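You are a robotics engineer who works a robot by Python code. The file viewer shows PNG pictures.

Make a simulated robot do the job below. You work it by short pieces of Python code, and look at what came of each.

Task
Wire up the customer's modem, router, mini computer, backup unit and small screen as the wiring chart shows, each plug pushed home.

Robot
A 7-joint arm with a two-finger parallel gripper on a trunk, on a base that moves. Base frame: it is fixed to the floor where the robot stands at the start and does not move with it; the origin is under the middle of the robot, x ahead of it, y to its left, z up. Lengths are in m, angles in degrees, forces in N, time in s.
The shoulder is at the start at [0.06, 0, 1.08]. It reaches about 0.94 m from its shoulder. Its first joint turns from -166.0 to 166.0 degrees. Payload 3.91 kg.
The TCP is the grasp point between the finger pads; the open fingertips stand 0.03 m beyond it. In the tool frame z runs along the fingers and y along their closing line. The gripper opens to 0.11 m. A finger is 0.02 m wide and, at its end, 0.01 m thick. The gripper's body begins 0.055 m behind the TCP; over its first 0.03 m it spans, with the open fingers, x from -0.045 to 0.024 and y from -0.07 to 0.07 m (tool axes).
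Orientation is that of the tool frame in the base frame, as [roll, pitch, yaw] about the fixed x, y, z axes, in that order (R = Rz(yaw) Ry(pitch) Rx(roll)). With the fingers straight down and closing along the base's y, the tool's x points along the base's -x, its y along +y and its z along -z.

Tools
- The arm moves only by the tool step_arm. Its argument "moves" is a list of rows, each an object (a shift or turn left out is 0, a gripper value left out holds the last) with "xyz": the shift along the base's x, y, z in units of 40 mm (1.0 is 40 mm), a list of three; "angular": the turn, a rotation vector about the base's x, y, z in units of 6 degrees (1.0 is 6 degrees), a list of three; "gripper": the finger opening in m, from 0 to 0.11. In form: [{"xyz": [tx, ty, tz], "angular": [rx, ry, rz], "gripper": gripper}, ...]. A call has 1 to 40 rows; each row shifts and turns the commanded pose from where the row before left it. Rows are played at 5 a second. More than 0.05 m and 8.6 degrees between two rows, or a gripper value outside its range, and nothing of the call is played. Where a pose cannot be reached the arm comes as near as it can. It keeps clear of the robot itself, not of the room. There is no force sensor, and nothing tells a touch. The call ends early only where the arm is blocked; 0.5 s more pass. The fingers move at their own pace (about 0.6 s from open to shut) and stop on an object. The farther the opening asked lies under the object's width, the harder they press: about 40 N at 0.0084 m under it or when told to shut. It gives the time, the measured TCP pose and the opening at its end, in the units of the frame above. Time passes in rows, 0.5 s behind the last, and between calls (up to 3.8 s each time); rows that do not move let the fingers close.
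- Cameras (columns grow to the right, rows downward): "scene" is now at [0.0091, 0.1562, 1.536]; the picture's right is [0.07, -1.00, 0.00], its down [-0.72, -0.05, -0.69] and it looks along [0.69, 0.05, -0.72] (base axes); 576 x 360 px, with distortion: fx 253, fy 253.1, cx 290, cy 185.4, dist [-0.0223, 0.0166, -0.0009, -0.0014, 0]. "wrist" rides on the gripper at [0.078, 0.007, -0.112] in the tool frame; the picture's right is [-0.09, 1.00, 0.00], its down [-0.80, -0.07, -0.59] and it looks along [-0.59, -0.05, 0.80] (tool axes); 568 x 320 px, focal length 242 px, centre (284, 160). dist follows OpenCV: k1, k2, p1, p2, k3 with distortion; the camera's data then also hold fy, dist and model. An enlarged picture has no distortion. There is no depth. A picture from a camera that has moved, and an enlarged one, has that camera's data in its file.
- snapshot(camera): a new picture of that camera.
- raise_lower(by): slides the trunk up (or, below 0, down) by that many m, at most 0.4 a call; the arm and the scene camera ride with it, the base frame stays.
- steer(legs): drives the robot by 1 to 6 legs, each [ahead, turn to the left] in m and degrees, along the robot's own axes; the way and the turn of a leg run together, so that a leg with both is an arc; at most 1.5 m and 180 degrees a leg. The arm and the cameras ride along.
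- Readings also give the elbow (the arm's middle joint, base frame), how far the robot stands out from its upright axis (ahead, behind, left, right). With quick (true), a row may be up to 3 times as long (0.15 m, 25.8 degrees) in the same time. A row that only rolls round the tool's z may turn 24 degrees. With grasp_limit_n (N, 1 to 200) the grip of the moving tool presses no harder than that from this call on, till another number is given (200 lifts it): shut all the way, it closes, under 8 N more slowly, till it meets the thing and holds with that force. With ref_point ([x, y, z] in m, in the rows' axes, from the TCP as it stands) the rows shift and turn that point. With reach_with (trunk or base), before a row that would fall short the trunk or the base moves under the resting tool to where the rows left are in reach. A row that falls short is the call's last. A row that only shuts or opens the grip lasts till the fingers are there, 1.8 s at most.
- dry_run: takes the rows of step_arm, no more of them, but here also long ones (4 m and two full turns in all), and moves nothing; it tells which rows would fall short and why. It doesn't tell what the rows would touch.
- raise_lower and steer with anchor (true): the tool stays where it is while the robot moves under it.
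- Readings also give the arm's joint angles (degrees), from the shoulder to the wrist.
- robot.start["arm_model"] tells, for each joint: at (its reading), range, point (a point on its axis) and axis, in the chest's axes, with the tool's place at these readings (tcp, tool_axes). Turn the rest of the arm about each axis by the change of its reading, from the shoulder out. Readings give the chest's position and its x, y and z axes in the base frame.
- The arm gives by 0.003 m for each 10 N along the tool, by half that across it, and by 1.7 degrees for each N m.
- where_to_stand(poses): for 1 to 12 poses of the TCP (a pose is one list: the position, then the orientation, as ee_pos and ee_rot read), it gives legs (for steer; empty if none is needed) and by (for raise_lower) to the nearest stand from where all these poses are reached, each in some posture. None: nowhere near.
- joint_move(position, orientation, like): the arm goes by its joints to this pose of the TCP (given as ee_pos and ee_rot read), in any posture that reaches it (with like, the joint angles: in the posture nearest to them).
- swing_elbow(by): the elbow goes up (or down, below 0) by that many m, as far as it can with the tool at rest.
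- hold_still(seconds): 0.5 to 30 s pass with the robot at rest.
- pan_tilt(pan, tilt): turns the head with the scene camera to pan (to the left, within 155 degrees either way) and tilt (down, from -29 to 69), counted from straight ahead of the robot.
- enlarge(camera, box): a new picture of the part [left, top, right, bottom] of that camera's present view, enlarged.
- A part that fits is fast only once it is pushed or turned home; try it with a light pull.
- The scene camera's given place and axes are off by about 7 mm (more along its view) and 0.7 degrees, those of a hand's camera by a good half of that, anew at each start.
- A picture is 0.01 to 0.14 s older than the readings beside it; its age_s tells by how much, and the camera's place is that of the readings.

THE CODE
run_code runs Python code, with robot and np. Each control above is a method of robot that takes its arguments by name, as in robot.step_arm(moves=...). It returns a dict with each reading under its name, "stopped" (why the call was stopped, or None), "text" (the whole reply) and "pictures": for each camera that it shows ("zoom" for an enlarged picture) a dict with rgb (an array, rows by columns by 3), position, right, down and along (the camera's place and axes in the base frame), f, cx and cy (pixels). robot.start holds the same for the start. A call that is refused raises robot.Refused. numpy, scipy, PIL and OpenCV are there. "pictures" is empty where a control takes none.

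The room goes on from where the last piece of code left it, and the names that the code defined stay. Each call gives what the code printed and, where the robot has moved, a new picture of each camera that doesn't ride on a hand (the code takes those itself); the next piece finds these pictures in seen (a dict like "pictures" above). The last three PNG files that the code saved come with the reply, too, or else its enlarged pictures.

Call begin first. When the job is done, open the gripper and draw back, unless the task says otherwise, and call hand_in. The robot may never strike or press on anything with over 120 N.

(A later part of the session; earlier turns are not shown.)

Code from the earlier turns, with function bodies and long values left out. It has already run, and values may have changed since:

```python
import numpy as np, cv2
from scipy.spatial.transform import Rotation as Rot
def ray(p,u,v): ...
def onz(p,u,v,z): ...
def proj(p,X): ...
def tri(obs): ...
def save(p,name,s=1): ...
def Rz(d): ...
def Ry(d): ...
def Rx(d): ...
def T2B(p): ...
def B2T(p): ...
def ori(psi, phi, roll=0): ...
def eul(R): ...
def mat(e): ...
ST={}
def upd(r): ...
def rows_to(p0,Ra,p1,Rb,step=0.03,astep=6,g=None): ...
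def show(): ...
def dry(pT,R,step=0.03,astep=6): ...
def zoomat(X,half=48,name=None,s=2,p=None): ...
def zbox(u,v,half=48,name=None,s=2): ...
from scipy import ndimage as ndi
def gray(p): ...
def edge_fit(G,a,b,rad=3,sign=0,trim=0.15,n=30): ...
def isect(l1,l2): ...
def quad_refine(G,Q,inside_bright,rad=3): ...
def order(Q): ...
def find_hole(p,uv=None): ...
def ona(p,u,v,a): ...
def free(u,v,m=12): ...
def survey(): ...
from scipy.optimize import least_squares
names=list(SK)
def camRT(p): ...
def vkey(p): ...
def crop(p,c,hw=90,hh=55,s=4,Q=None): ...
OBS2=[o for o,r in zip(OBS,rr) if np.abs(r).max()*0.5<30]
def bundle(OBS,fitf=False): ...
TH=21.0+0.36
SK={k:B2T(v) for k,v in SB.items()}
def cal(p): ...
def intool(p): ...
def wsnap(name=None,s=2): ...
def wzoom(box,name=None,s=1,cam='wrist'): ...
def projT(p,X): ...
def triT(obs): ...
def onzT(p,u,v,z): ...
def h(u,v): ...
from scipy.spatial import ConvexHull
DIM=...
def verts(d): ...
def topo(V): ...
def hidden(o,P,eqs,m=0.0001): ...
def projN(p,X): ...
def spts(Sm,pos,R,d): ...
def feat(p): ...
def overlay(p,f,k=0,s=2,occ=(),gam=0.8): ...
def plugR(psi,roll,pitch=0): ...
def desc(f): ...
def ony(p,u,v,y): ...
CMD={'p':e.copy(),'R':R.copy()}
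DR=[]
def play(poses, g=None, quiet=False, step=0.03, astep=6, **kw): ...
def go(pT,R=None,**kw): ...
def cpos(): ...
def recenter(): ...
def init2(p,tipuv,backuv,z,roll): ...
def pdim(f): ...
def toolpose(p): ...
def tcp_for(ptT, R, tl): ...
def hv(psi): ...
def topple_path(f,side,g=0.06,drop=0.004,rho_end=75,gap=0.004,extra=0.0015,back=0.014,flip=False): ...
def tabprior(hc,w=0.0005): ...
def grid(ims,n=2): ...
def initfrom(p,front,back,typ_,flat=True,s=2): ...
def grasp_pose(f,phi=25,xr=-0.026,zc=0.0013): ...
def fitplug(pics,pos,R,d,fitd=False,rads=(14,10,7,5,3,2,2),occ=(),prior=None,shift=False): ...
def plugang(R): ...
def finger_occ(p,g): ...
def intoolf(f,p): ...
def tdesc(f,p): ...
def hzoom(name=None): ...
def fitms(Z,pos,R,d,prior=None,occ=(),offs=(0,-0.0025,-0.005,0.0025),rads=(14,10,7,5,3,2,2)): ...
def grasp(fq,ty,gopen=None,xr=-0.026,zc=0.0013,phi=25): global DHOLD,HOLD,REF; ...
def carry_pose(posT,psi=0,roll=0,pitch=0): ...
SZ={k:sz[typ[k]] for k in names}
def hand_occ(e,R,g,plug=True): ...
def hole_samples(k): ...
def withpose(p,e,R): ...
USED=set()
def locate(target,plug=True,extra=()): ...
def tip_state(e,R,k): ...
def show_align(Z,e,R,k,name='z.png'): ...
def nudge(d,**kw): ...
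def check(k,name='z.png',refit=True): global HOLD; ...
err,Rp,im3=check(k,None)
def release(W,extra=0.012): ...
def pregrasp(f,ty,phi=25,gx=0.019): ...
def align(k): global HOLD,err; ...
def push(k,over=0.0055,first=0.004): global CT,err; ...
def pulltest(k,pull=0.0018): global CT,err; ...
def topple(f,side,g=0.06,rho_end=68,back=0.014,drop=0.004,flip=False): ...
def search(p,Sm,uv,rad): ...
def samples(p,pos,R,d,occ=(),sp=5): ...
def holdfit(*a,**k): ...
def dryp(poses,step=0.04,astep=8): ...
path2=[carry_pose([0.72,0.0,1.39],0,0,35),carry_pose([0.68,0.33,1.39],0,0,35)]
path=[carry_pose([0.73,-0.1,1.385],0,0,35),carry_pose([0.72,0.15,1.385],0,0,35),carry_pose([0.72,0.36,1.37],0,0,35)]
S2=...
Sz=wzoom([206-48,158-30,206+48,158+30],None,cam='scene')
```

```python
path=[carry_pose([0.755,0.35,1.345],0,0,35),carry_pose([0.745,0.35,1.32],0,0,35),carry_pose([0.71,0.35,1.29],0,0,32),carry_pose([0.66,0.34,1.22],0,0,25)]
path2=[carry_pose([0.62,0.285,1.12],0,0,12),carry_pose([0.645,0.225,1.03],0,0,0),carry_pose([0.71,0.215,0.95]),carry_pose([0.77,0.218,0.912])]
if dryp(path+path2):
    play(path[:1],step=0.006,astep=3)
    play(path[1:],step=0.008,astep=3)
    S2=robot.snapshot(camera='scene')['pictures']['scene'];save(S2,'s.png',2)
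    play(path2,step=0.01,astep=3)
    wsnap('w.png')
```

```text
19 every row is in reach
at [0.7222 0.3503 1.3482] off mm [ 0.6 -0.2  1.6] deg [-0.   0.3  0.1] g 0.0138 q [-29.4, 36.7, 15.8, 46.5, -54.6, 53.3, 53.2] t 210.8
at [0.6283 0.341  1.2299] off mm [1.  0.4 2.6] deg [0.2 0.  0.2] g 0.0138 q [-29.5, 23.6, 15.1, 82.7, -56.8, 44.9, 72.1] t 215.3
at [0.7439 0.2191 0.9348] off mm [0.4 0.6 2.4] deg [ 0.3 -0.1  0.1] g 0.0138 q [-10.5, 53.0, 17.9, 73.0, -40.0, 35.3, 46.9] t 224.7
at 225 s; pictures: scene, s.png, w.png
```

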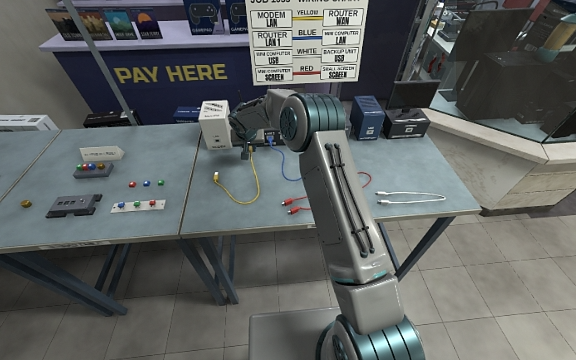

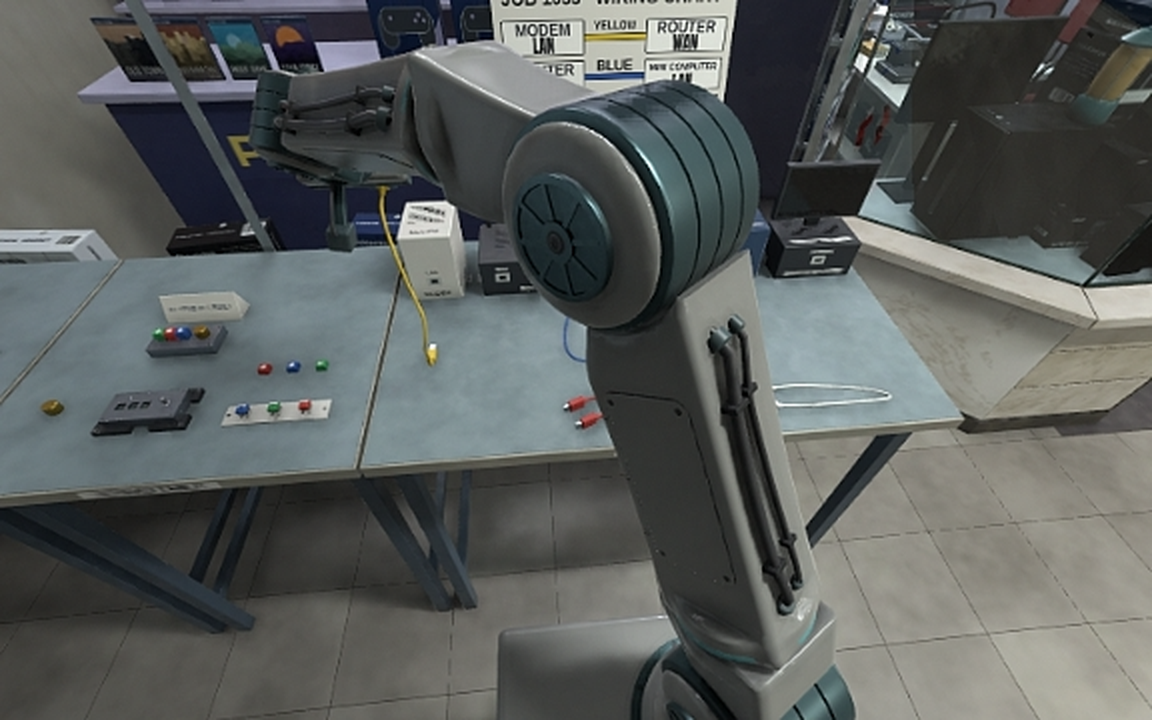

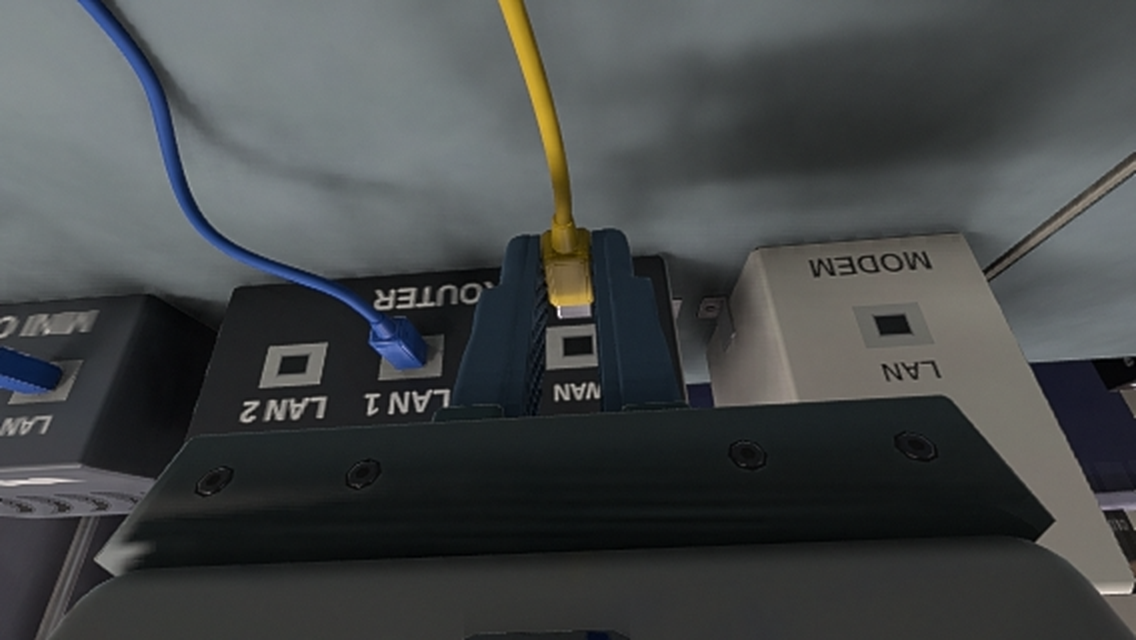

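```python
k='wan';align(k)
import shutil;shutil.copy('z.png','z0.png')
if max(abs(err[1]),abs(err[2]))<0.0005: push(k)
```

```text
in tool mm [-14.45  -0.49  30.18] roll,pitch(down+),yaw vs phi25 [-0.    1.32  0.02] tip [-27.    -0.48  36.38] inl 0.78 60
 located by [('modem', 44, 0.02), ('wan', 28, 0.0), ('lan2', 44, 0.02)] vs readings mm [ 0.5  0.2 -0.2]
 tip-socket mm [-16.17   0.81   2.27] body gap 30.17 {'psi': 0.1, 'roll': 0.2, 'pitch': 0.3}
in tool mm [-14.44  -0.51  30.11] roll,pitch(down+),yaw vs phi25 [0.01 1.12 0.01] tip [-27.01  -0.51  36.28] inl 0.87 61
 located by [('modem', 44, 0.02), ('wan', 21, 0.0), ('lan2', 44, 0.01)] vs readings mm [0.5 0.7 0.4]
 tip-socket mm [-3.54  0.74 -0.05] body gap 17.54 {'psi': 0.2, 'roll': 0.2, 'pitch': 0.3}
in tool mm [-14.44  -0.5   30.12] roll,pitch(down+),yaw vs phi25 [0.01 1.13 0.04] tip [-27.01  -0.49  36.28] inl 0.87 61
 located by [('modem', 44, 0.02), ('wan', 16, 0.0), ('lan2', 44, 0.03)] vs readings mm [1.1 0.3 0.1]
 tip-socket mm [-3.61 -0.09 -0.09] body gap 17.61 {'psi': 0.2, 'roll': 0.2, 'pitch': 0.3}
aim 4.0
in tool mm [-14.36  -0.51  30.25] roll,pitch(down+),yaw vs phi25 [ 0.01  2.33 -0.01] tip [-26.79  -0.51  36.68] inl 0.97 60
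 located by [('modem', 44, 0.02), ('lan2', 44, 0.01)] vs readings mm [0.3 0.3 0.6]
 tip-socket mm [ 2.62 -0.17  0.31] body gap 11.38 {'psi': 0.2, 'roll': 0.2, 'pitch': 0.2}
aim 10.5
in tool mm [-14.4   -0.51  30.13] roll,pitch(down+),yaw vs phi25 [0.   1.27 0.03] tip [-26.96  -0.5   36.33] inl 0.52 61
 located by [('modem', 44, 0.02), ('lan2', 44, 0.01)] vs readings mm [-0.2  0.4  1.2]
 tip-socket mm [7.57 0.15 0.33] body gap 6.43 {'psi': 0.2, 'roll': 0.2, 'pitch': 0.0}
aim 15.0
in tool mm [-14.5   -0.48  30.15] roll,pitch(down+),yaw vs phi25 [-0.    1.71 -0.06] tip [-27.    -0.49  36.44] inl 0.53 60
 located by [('modem', 44, 0.01), ('lan2', 44, 0.01)] vs readings mm [-0.9  0.4  0.3]
 tip-socket mm [10.61  0.15  0.39] body gap 3.39 {'psi': 0.2, 'roll': 0.2, 'pitch': -0.0}
aim 16.5
in tool mm [-14.48  -0.5   30.09] roll,pitch(down+),yaw vs phi25 [-0.    0.82  0.04] tip [-27.08  -0.49  36.19] inl 0.84 61
 located by [('modem', 44, 0.04), ('lan2', 44, 0.01)] vs readings mm [-0.7  0.5  0.6]
 tip-socket mm [13.    0.14  0.42] body gap 1.0 {'psi': 0.2, 'roll': 0.2, 'pitch': -0.1}
aim 18.0
in tool mm [-14.47  -0.51  30.11] roll,pitch(down+),yaw vs phi25 [-0.01  0.85  0.04] tip [-27.07  -0.5   36.21] inl 0.87 61
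 located by [('modem', 44, 0.03), ('lan2', 44, 0.01)] vs readings mm [-1.2  0.4  0.6]
 tip-socket mm [13.07  0.09  0.41] body gap 0.93 {'psi': 0.2, 'roll': 0.2, 'pitch': -0.2}
aim 19.5
in tool mm [-14.45  -0.51  30.12] roll,pitch(down+),yaw vs phi25 [0.   0.91 0.04] tip [-27.04  -0.5   36.23] inl 0.89 61
 located by [('modem', 44, 0.02), ('lan2', 44, 0.01)] vs readings mm [-1.5  0.6  1.2]
 tip-socket mm [13.17  0.14  0.37] body gap 0.83 {'psi': 0.2, 'roll': 0.2, 'pitch': -0.3}
depths [ 2.62  7.57 10.61 13.   13.07 13.17]
at 235 s; pictures: scene, z0.png, z.png
```

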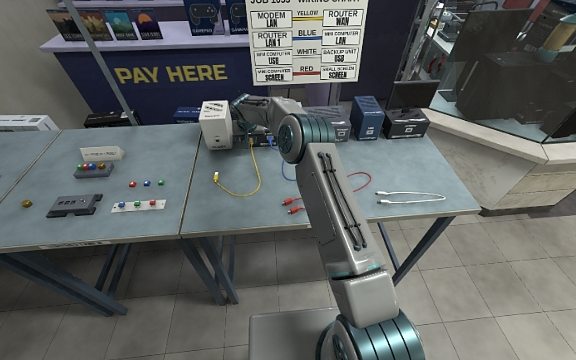

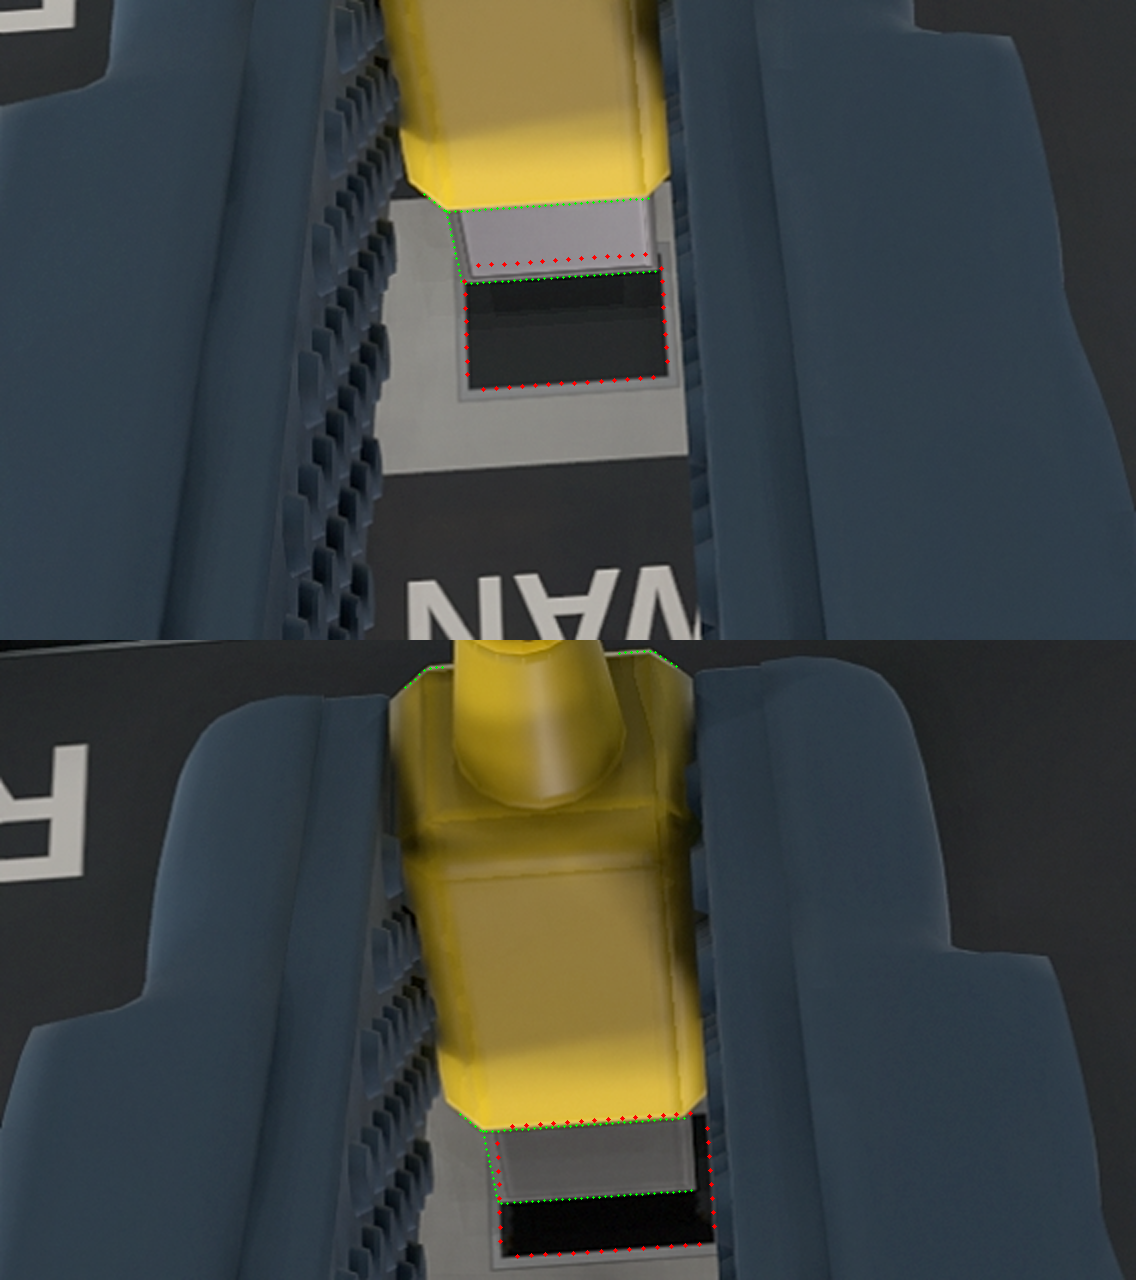

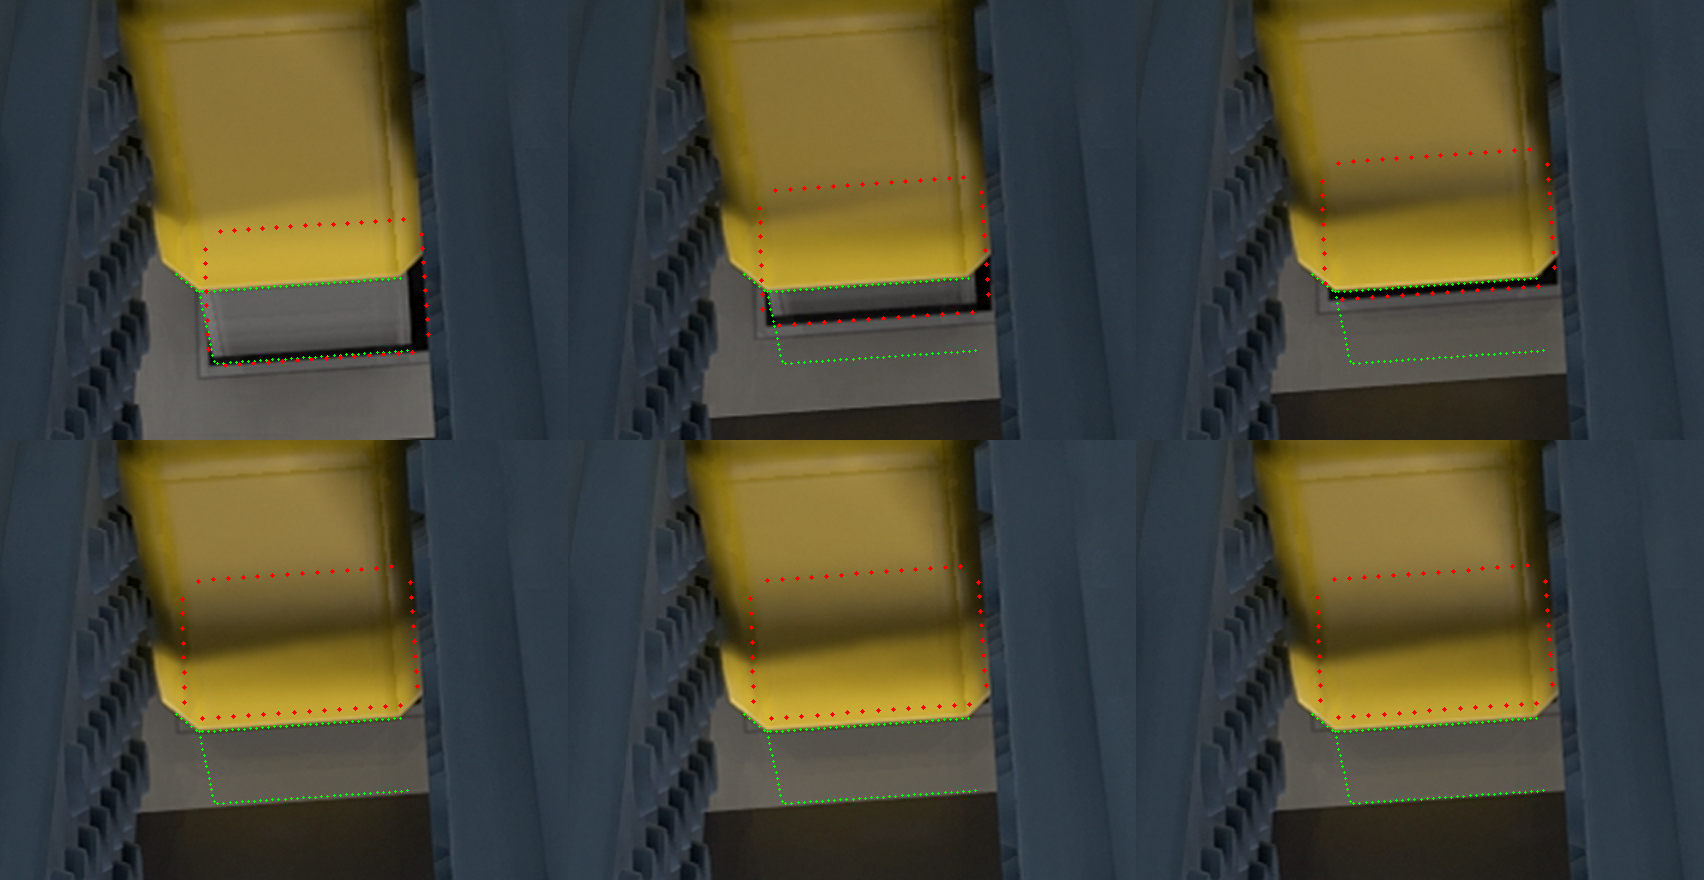

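```python
m=pulltest(k)
if m<0.0004:
    release(0.015);USED.add(k)
    go(cpos()+[-0.03,0,0.03],g=0.09,quiet=True)
    Zv=zoomat(SK[k]-[0.012,0,0],70,'z0.png')
    a=onzT(seen['scene'],216,176,0.868);print(a)
    go([a[0]-0.02,a[1],1.0],ori(0,15),quiet=True)
    go([a[0]-0.02,a[1],0.95],ori(0,15))
    Wv=wsnap('w.png');Zv=zoomat(a,60,'z.png',p=Wv)
```

```text
in tool mm [-14.44  -0.51  30.12] roll,pitch(down+),yaw vs phi25 [0.   1.01 0.03] tip [-27.02  -0.5   36.26] inl 0.51 61
 located by [('modem', 44, 0.02), ('lan2', 44, 0.02)] vs readings mm [1.2 0.3 0.3]
 tip-socket mm [13.06  0.13  0.45] body gap 0.94 {'psi': 0.2, 'roll': 0.2, 'pitch': 0.4}
moved out by mm 0.1
at [0.7682 0.2166 0.9782] off mm [ 0.9 -0.1  2.5] deg [0.  0.4 0.3] g 0.0267 q [-8.9, 54.2, 21.8, 63.7, -37.7, 43.7, 40.5] t 242.9
[0.6757 0.3513 0.868 ]
at [0.6563 0.3518 0.9535] off mm [0.6 0.5 3.5] deg [ 0.3 -0.   0. ] g 0.0898 q [-21.2, 53.8, 23.2, 66.7, -33.7, 53.2, 51.5] t 246.2
at 246 s; pictures: scene, z0.png, w.png, z.png
```

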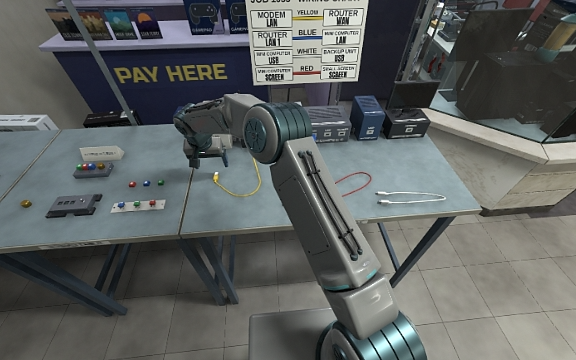

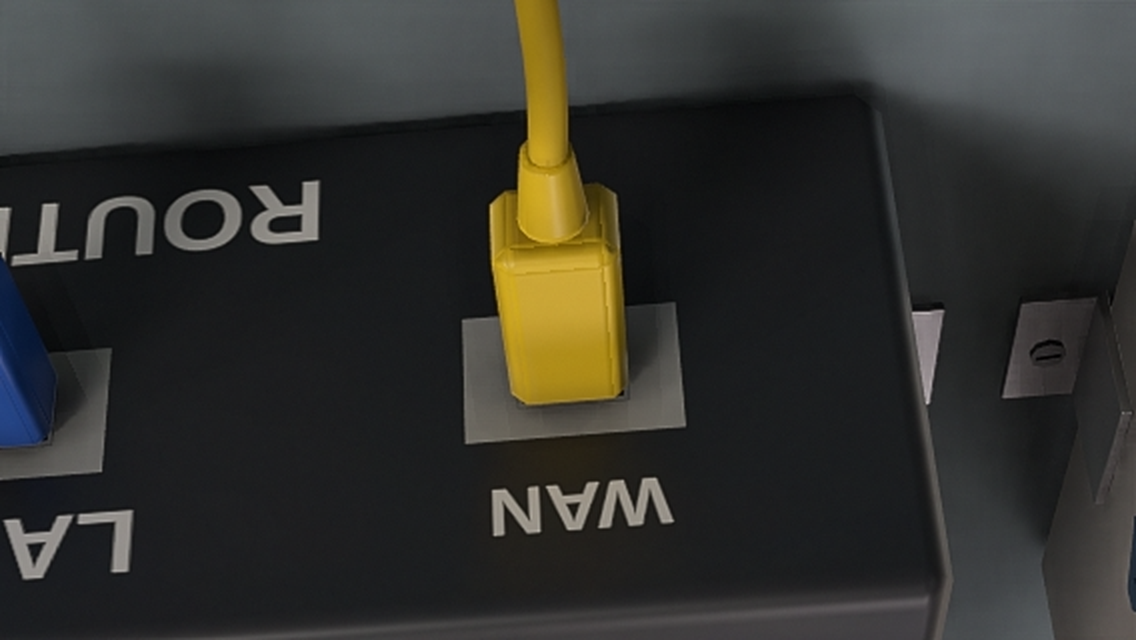

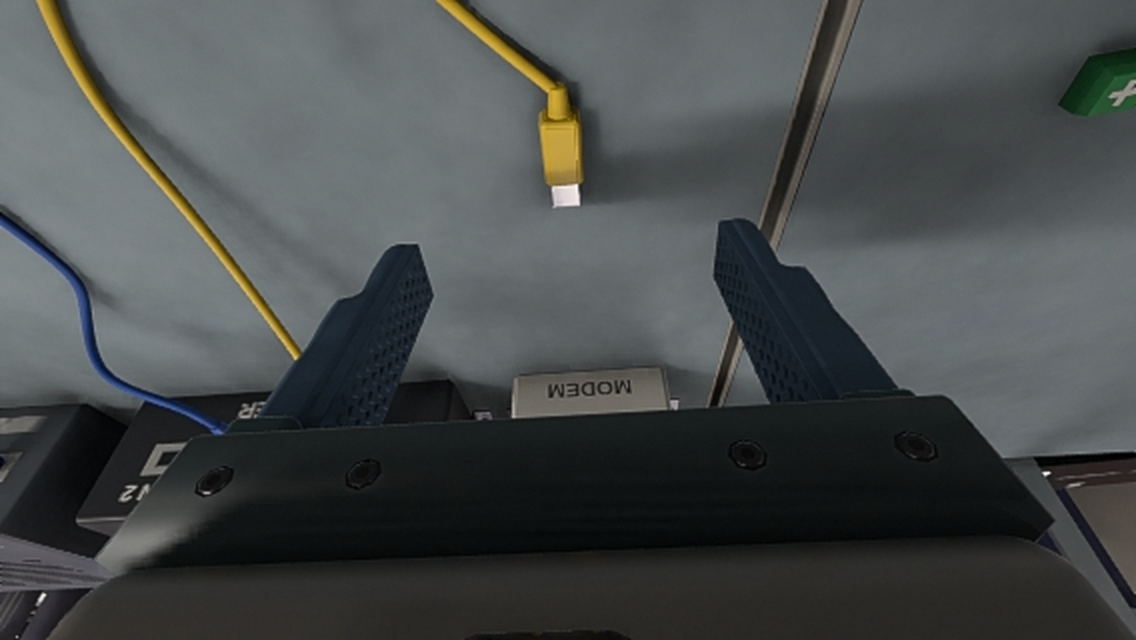

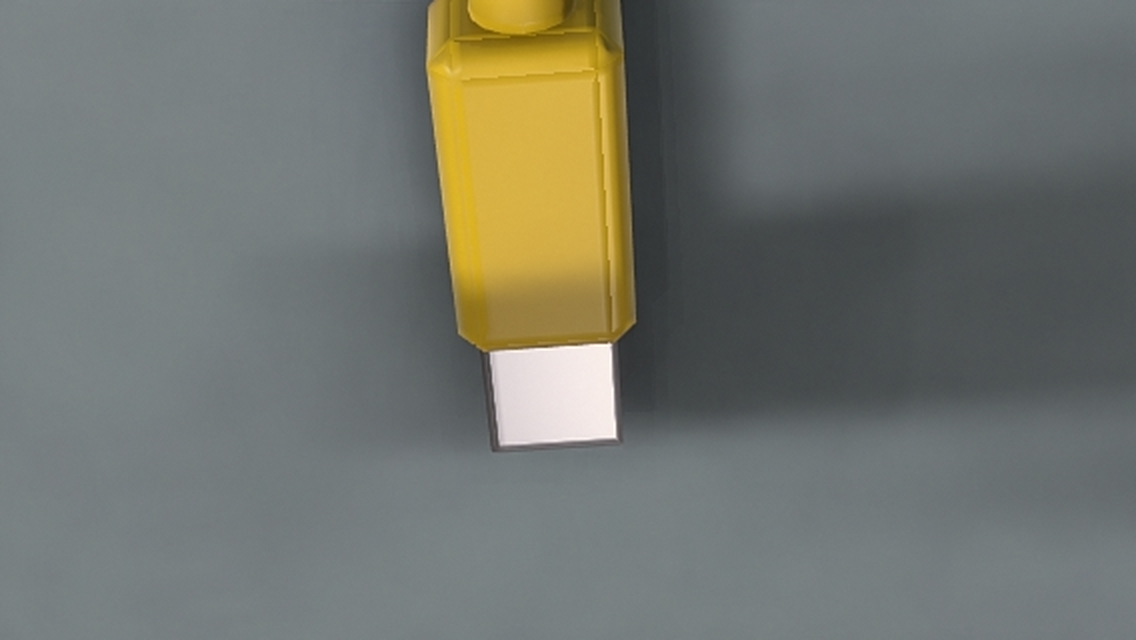

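```python
# plate sizes from the survey pictures
PL={}
for k_ in names:
    ws=[]
    for kk,Z,Q in OBS2:
        if kk!=k_: continue
        o,d0=None,None
        H=cv2.getPerspectiveTransform(np.float32([[-1,-1],[1,-1],[1,1],[-1,1]])*np.float32(SZ[k_]/2*1000),np.float32(Q));G=gray(Z);row=[]
        for ax,sg in ((0,-1),(0,1),(1,-1),(1,1)):
            s=np.arange(SZ[k_][ax]*500+2.5,18,0.05);pts=np.zeros((len(s),2),np.float32);pts[:,ax]=s*sg
            uv=cv2.perspectiveTransform(pts[None],H)[0];v=ndi.map_coordinates(G,[uv[:,1],uv[:,0]],order=1,mode='nearest')
            row.append(s[np.abs(ndi.gaussian_filter1d(v,3,order=1,mode='nearest')).argmax()])
        ws.append(row)
    m=np.median(ws,0);PL[k_]=np.array([m[0]+m[1],m[2]+m[3]])/1000;print(k_,m.round(2))
```

```text
modem [14.03 13.98  9.93 10.13]
wan [14.03 14.03  9.93 10.13]
lan1 [13.98 14.03  9.93 16.48]
lan2 [13.98 14.08  9.93 16.35]
mlan [13.78 14.28  9.93 10.13]
musb [13.9  14.07  9.53 10.63]
mscr [13.96 14.11 10.01 17.31]
busb [13.97 14.07  9.75 13.67]
sscr [13.89 14.21  9.96 17.43]
at 246 s; pictures: none, as the robot has not moved
```

```python
DR[:]=[DR[-1],DR[-2],DR[-3],DR[-4]];recenter()
pos,R=initfrom(Zv,(548,345),(527,60),'lan')
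f=fitms(Zv,pos,R,DIM['lan'],prior=tabprior(0.0065,0.0003));desc(f)
fq=pregrasp(f,'lan')
if fq['inl']>0.6: grasp(fq,'lan',zc=0.0012)
```

```text
recentred [0.8491 0.3234 3.1371 0.1548 0.1383 0.0667]
pos [0.673  0.3496 0.8691] {'psi': -1.2, 'roll': 0.2, 'pitch': -0.6} inl 0.66 137
at [0.6467 0.3496 0.9073] off mm [ 0.5 -1.1 -1.2] deg [-0.1  0.4 -0.2] g 0.0345 q [-27.7, 51.9, 13.1, 78.6, -42.9, 36.9, 67.0] t 247.9
pos [0.6738 0.3502 0.8695] {'psi': -1.2, 'roll': -0.3, 'pitch': -1.0} inl 0.86 133
at [0.647  0.3515 0.8904] off mm [-0.1  0.2  0. ] deg [ 0.   0.4 -0.2] g 0.0345 q [-28.3, 53.4, 12.1, 78.4, -43.5, 35.4, 68.0] t 249.1
pos [0.6733 0.3508 0.8687] {'psi': -1.3, 'roll': -0.3, 'pitch': -1.0} inl 0.87 158
in tool mm [-14.8   -0.23  30.9 ] roll,pitch(down+),yaw vs phi25 [-0.26  0.75 -0.01] tip [-27.41  -0.23  36.98] inl 0.87 158
at [0.6468 0.3516 0.8905] off mm [-0.2  0.3  0.1] deg [ 0.1  0.1 -0.3] g 0.0138 q [-28.5, 53.3, 11.9, 78.6, -43.6, 35.2, 68.3] t 250.7
at [0.647  0.3511 0.9097] off mm [ 0.  -0.1 -0.7] deg [ 0.   0.1 -0.2] g 0.0138 q [-27.0, 51.8, 14.3, 78.6, -44.2, 37.4, 67.7] t 252.2
in tool mm [-14.78  -0.48  30.94] roll,pitch(down+),yaw vs phi25 [-0.04  1.01  0.03] tip [-27.36  -0.47  37.08] inl 0.66 58
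at 252 s; pictures: scene, z0.png, z.png
```

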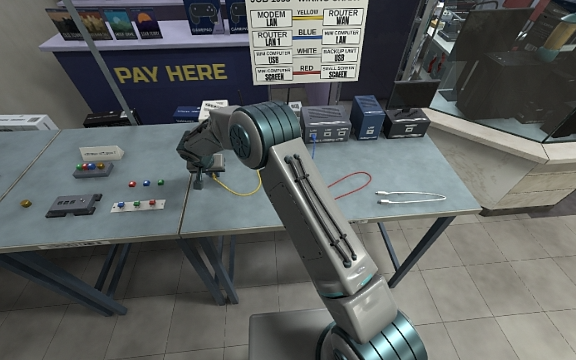

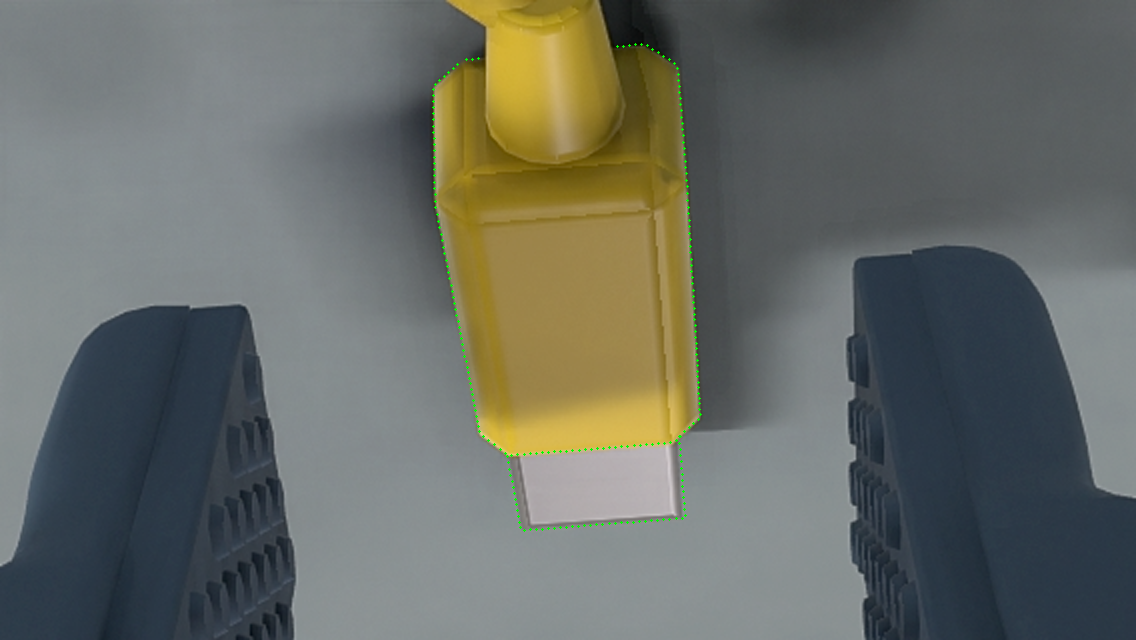

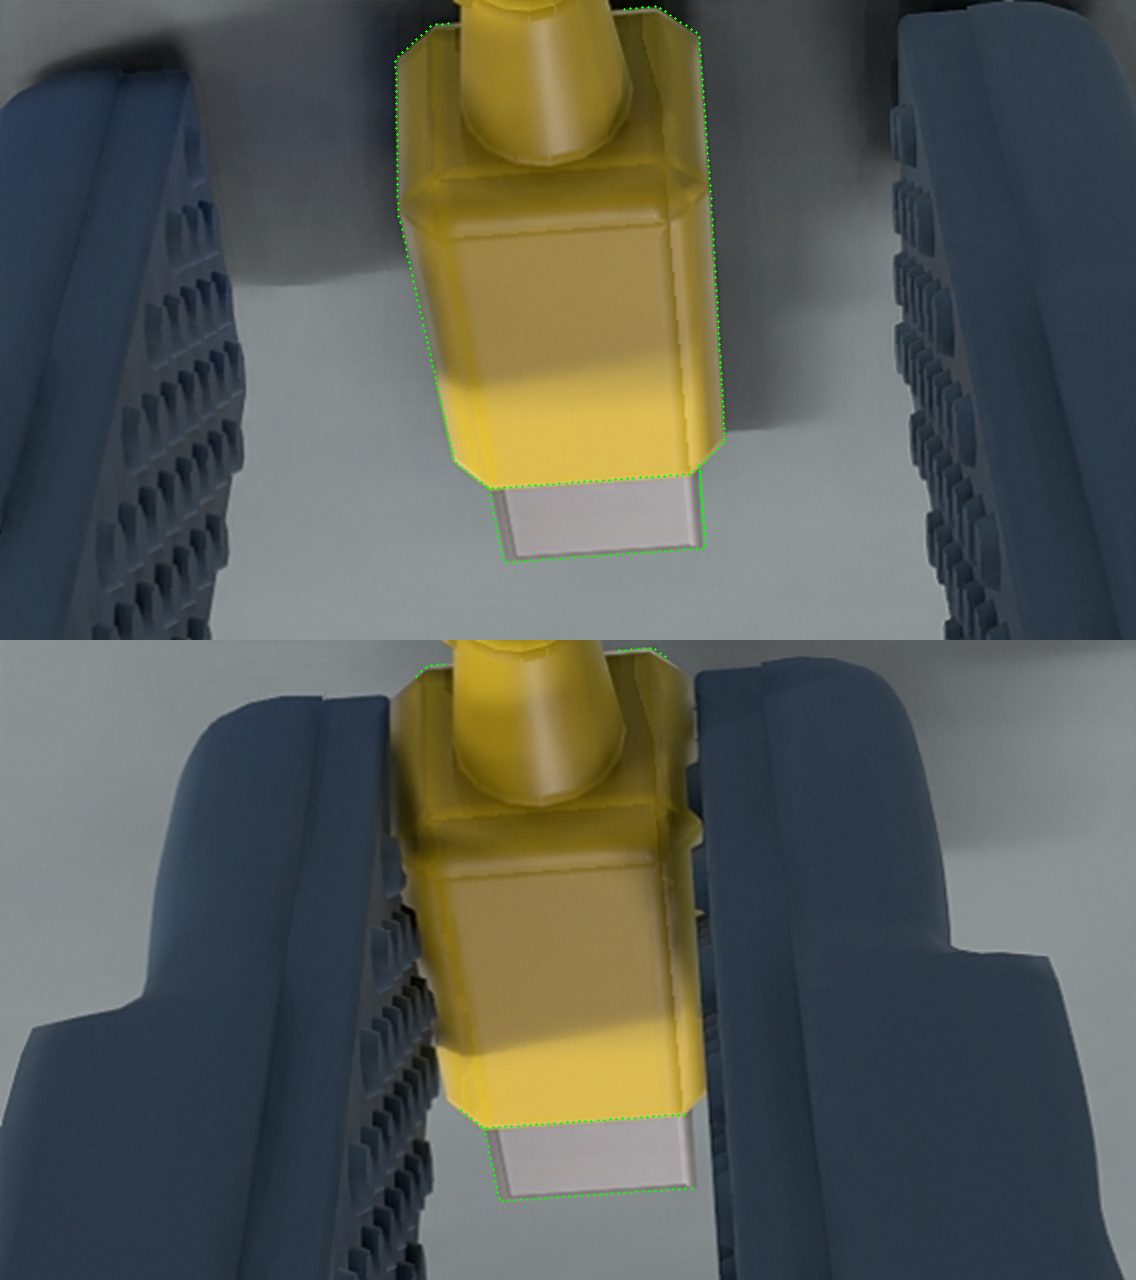

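```python
KT=dict(modem='lan',wan='lan',lan1='lan',lan2='lan',mlan='lan',musb='usba',busb='usbc',mscr='hdmi',sscr='hdmi')
def all_samples(k):
    P,N=hole_samples(k)
    if k in USED: P,N=P[:0],N[:0]
    w,hh=0.014,0.01;c=SK[k];P2=[];N2=[];pol=1 if k=='modem' else -1
    for s in np.linspace(-0.9,0.9,24):
        for sg in (-1,1): P2.append(c+[0,s*w,sg*hh]);N2.append([0,0,sg*pol])
    for s in np.linspace(-0.85,0.85,10):
        for sg in (-1,1): P2.append(c+[0,sg*w,s*hh]);N2.append([0,sg*pol,0])
    return np.vstack([P,np.array(P2)@Rz(TH).T]),np.vstack([N,np.array(N2,float)@Rz(TH).T])
def seated_occ():
    out=[]
    for k in USED:
        for V in verts(DIM[KT[k]]+np.array([1,2,2,0,0,0,0,0,0,0])*1e-3)[::2]: out.append(ConvexHull((V+SK[k])@Rz(TH).T).equations)
    return out
def locate(target,plug=True,extra=()):
    p=wsnap();e,R=p['tool'];g=ST['g'];pics=[];so=seated_occ()
    oc=hand_occ(e,R,g,plug)+so
    for k in names:
        if abs(SK[k][1]-SK[target][1])>0.19: continue
        u,v=projT(p,SK[k])
        if not(20<u<548 and v<208-(u-100)*0.055): continue
        P,N=all_samples(k);ok=np.ones(len(P),bool)
        for eq in oc: ok&=~hidden(p['position'],P,eq)
        if ok.sum()>=8: pics.append((k,zbox(u,v,47)))
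    e0,R0_=e,R
    for rad in (14,10,6,4,3,2):
        data=[];oc=hand_occ(e,R,g,plug)+so
        for k,Z in pics:
            q=withpose(Z,e,R);P,N=all_samples(k);ok=np.ones(len(P),bool)
            for eq in oc: ok&=~hidden(q['position'],P,eq)
            if ok.sum()<4: continue
            P,N=P[ok],N[ok];uv=projN(q,P);tang=projN(q,P+1e-3*np.cross(N,T2B([1,0,0])))-uv;n=np.c_[-tang[:,1],tang[:,0]];n/=np.linalg.norm(n,axis=1)[:,None]
            n*=np.sign(((projN(q,P+1e-3*N)-uv)*n).sum(1))[:,None]
            s=np.arange(-rad,rad+.01,0.25);Q=uv[:,None]+s[None,:,None]*n[:,None]
            v=ndi.map_coordinates(gray(Z),[Q[...,1],Q[...,0]],order=1,mode='nearest');gr=ndi.gaussian_filter1d(v,2.5,order=1,axis=1,mode='nearest')
            i=(gr*np.exp(-0.5*(s/rad)**2)).argmax(1);b=gr[np.arange(len(i)),i]
            data.append((k,Z,P,n,uv+s[i][:,None]*n,np.clip(b/2,0,1)*(b>0.5)*(1.0 if k==target else 0.3)))
        c=max(0.5,rad/4)
        def un(x): return e+x[:3]*1e-3,Rot.from_rotvec(x[3:]*0.005).as_matrix()@R
        def raw(x):
            e1,R1=un(x);return [((projN(withpose(Z,e1,R1),P)-q)*n).sum(1) for k,Z,P,n,q,w in data]
        ww=np.concatenate([d[5] for d in data])
        def res(x):
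            e1,R1=un(x);r=np.concatenate(raw(x))
            return np.r_[ww*np.sign(r)*c*np.sqrt(np.log1p((r/c)**2)),(e1-e0)/0.001,Rot.from_matrix(R1@R0_.T).as_rotvec(degrees=True)/0.15]
        sol=least_squares(res,np.zeros(6),max_nfev=20);rs=raw(sol.x);e,R=un(sol.x)
    print(' located by',[(d[0],len(r),round(float(np.median(np.abs(r))),2)) for d,r in zip(data,rs)],'vs readings mm',(B2T(e-e0)*1000).round(1))
    return e,R,dict(pics)
k='modem'
path=[carry_pose([0.70,0.352,0.91]),carry_pose([0.77,SK[k][1],SK[k][2]])]
if dryp(path+[carry_pose(SK[k]+[0.006,0,0])]):
    play(path,step=0.012);align(k);shutil.copy('z.png','z0.png')
    if max(abs(err[1]),abs(err[2]))<0.0005: push(k)
```

```text
5 would fall short: row 5 (row 5: the arm is stretched; short by 0.013 m and 0.0 degrees; no clear posture reaches the last pose from here; it does with the base 0.1 m ahead and 0.0 to the left; it does with the tool turned by [25.0, -13.0, 9.0] degrees about the base axes; with reach_with the robot looks for a place from which the rows are in reach)
at 252 s; pictures: scene
```

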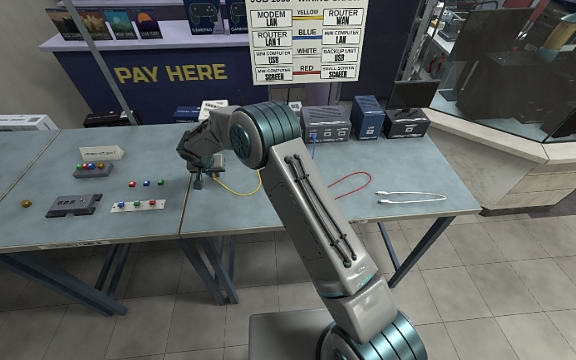

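```python
nudge([0,0,0.015],step=0.008)
r=upd(robot.steer(legs=[[0.09,0]],anchor=True));print(r['text'])
def resync():
    CMD['p'],CMD['R']=ST['p'].copy(),ST['R'].copy();DR.clear()
    nudge([0,0,0.004],step=0.002,quiet=True);nudge([0,0,-0.002],step=0.001,quiet=True);nudge([0,0,0.002],step=0.001,quiet=True);recenter()
resync()
path=[carry_pose([0.72,0.352,0.912]),carry_pose([0.77,SK[k][1],SK[k][2]])]
if dryp(path+[carry_pose(SK[k]+[0.008,0,0])]):
    play(path,step=0.012);align(k)
```

```text
at [0.6461 0.3502 0.9257] off mm [-0.9 -1.1  0.3] deg [ 0.   0.1 -0.2] g 0.0138 q [-26.6, 50.5, 15.0, 78.3, -43.3, 38.8, 66.4] t 253.0
t: 255.4
ee_pos: [0.4737, 0.5616, 0.9255]
ee_rot: [180.0, 24.9, -160.0]
gripper_width: 0.0138
joint angles: [-34.2, 41.2, 9.7, 96.4, -46.5, 31.9, 79.3]
elbow: [0.296, 0.2861, 1.3383]
trunk travel left (down, up): [-0.524, 0.086]
robot x, y, heading: [0.083, 0.0342, 20.7]
stands out: [0.576, 0.25, 0.413, 0.258]
chest position: [0.0829, 0.0321, 1.0784]
chest axes: [[0.9341, 0.357, 0.0003], [-0.357, 0.9341, -0.0002], [-0.0003, 0.0001, 1.0]]
head pan, tilt: [-5.0, 48.1]
recentred [ 2.2607 -0.1683 -1.0333  0.      0.      0.    ]
6 every row is in reach
at [0.7432 0.3539 0.9313] off mm [ 0.   0.5 -0.4] deg [ 0.2  0.1 -0.1] g 0.0138 q [-27.5, 50.2, 13.5, 77.7, -42.2, 37.7, 64.6] t 260.2
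in tool mm [-14.86  -0.49  30.89] roll,pitch(down+),yaw vs phi25 [ 0.01  1.12 -0.02] tip [-27.43  -0.5   37.05] inl 0.63 57
 located by [('modem', 55, 0.24), ('wan', 47, 0.28)] vs readings mm [ 0.2  0.8 -0.4]
 tip-socket mm [-18.08   0.47   0.49] body gap 32.08 {'psi': -0.2, 'roll': 0.3, 'pitch': -0.1}
in tool mm [-14.91  -0.49  30.85] roll,pitch(down+),yaw vs phi25 [-0.    0.93  0.  ] tip [-27.5   -0.49  36.98] inl 0.96 57
 located by [('modem', 32, 0.22), ('wan', 47, 0.27)] vs readings mm [-0.1  1.2 -0.1]
 tip-socket mm [-3.45  0.28 -0.43] body gap 17.45 {'psi': -0.2, 'roll': 0.3, 'pitch': -0.1}
in tool mm [-14.9   -0.5   30.85] roll,pitch(down+),yaw vs phi25 [ 0.01  0.88 -0.01] tip [-27.5   -0.5   36.97] inl 0.84 57
 located by [('modem', 32, 0.21), ('wan', 47, 0.21)] vs readings mm [ 0.1  0.5 -0.2]
 tip-socket mm [-3.44  0.5   0.32] body gap 17.44 {'psi': -0.2, 'roll': 0.3, 'pitch': -0.1}
at 264 s; pictures: scene, z.png
```

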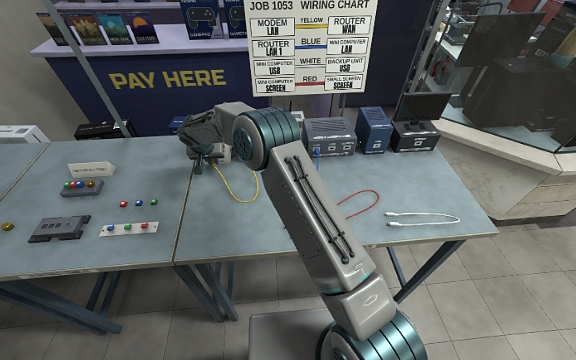

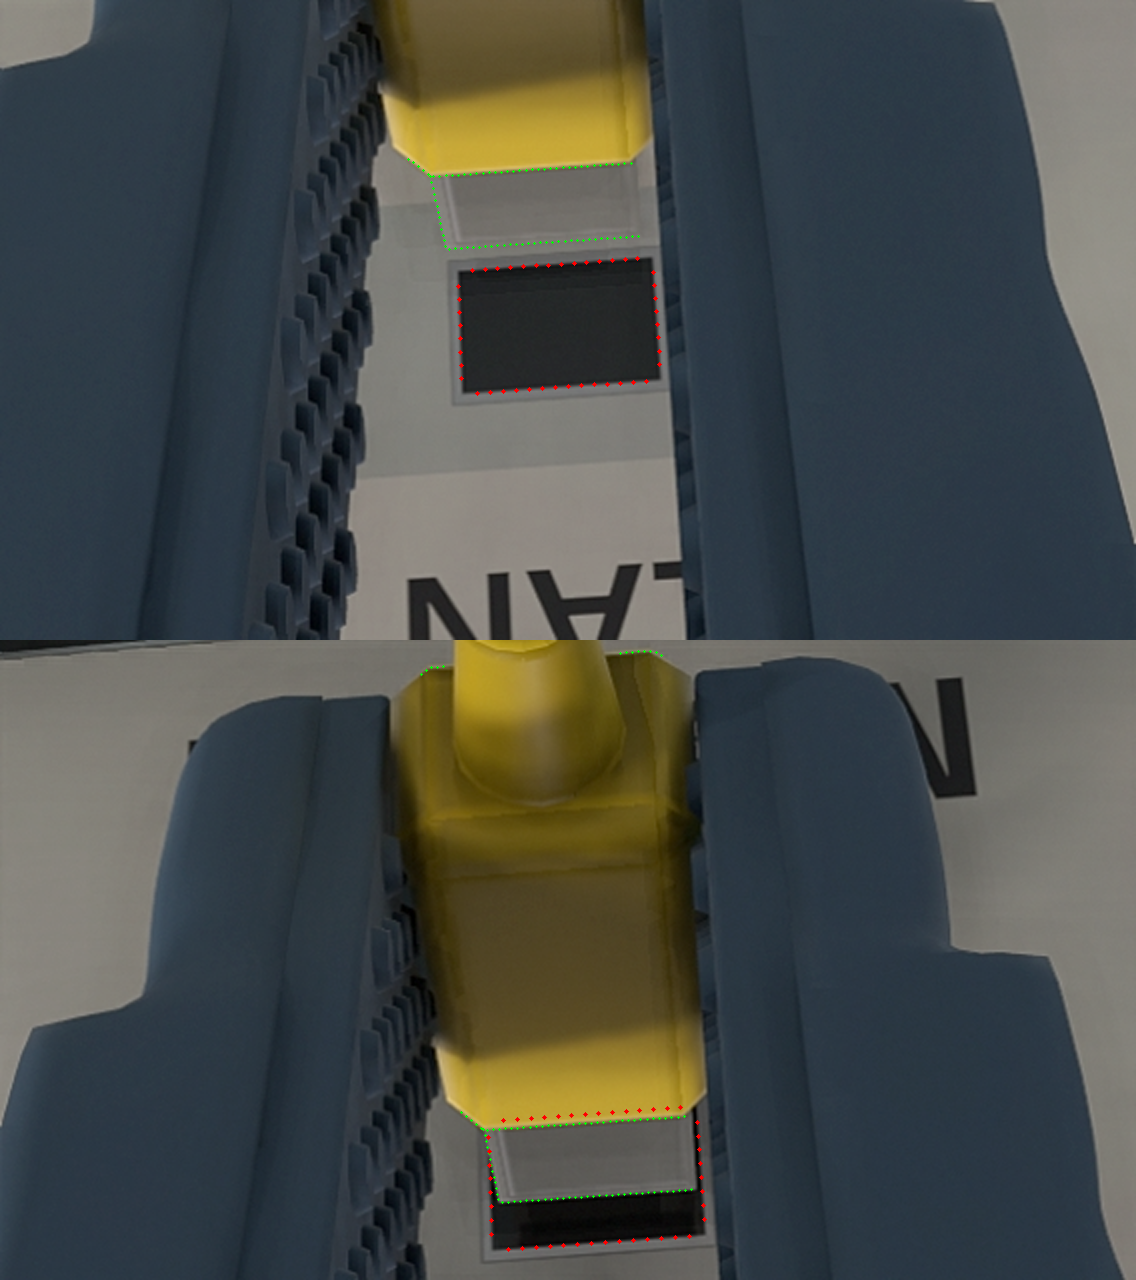

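```python
nudge([0,-0.0004,-0.0002],step=0.0003,quiet=True)
push(k)
```

```text
aim 4.0
in tool mm [-14.84  -0.5   30.9 ] roll,pitch(down+),yaw vs phi25 [0.   1.45 0.  ] tip [-27.38  -0.5   37.14] inl 0.98 57
 located by [('modem', 27, 0.29), ('wan', 47, 0.04)] vs readings mm [ 0.5  0.3 -0.5]
 tip-socket mm [ 3.72 -0.48 -0.17] body gap 10.28 {'psi': -0.1, 'roll': 0.3, 'pitch': -0.1}
aim 10.5
in tool mm [-14.91  -0.5   30.84] roll,pitch(down+),yaw vs phi25 [ 0.01  0.93 -0.03] tip [-27.5   -0.5   36.97] inl 0.51 57
 located by [('modem', 27, 0.28), ('wan', 46, 0.03)] vs readings mm [-0.1  0.1 -1. ]
 tip-socket mm [ 8.58 -0.86 -0.4 ] body gap 5.42 {'psi': -0.1, 'roll': 0.3, 'pitch': -0.3}
aim 15.0
in tool mm [-14.94  -0.5   30.82] roll,pitch(down+),yaw vs phi25 [ 0.01  0.91 -0.03] tip [-27.53  -0.51  36.94] inl 0.47 57
 located by [('modem', 21, 0.28), ('wan', 46, 0.04)] vs readings mm [-0.7 -0.5 -0.6]
 tip-socket mm [12.53 -1.26 -0.63] body gap 1.47 {'psi': -0.2, 'roll': 0.3, 'pitch': -0.4}
aim 16.5
in tool mm [-14.93  -0.5   30.8 ] roll,pitch(down+),yaw vs phi25 [ 0.02  0.45 -0.03] tip [-27.57  -0.5   36.81] inl 0.45 58
 located by [('modem', 13, 0.0), ('wan', 46, 0.01)] vs readings mm [-0.4  0.1 -0.7]
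 tip-socket mm [13.24 -0.68 -0.26] body gap 0.76 {'psi': -0.1, 'roll': 0.3, 'pitch': -0.4}
aim 18.0
in tool mm [-14.91  -0.5   30.85] roll,pitch(down+),yaw vs phi25 [-0.    1.04 -0.  ] tip [-27.49  -0.5   37.  ] inl 0.88 57
 located by [('modem', 13, 0.01), ('wan', 46, 0.0)] vs readings mm [-0.6 -0.2 -0.7]
 tip-socket mm [13.92 -0.62 -0.22] body gap 0.08 {'psi': -0.1, 'roll': 0.3, 'pitch': -0.4}
aim 19.5
in tool mm [-14.89  -0.51  30.87] roll,pitch(down+),yaw vs phi25 [-0.01  1.17  0.01] tip [-27.46  -0.5   37.04] inl 0.81 57
 located by [('modem', 13, 0.0), ('wan', 46, 0.01)] vs readings mm [-0.8 -0.3 -0.8]
 tip-socket mm [14.16 -0.73 -0.35] body gap -0.16 {'psi': -0.1, 'roll': 0.3, 'pitch': -0.6}
depths [ 3.72  8.58 12.53 13.24 13.92 14.16]
at 271 s; pictures: scene, z.png
```

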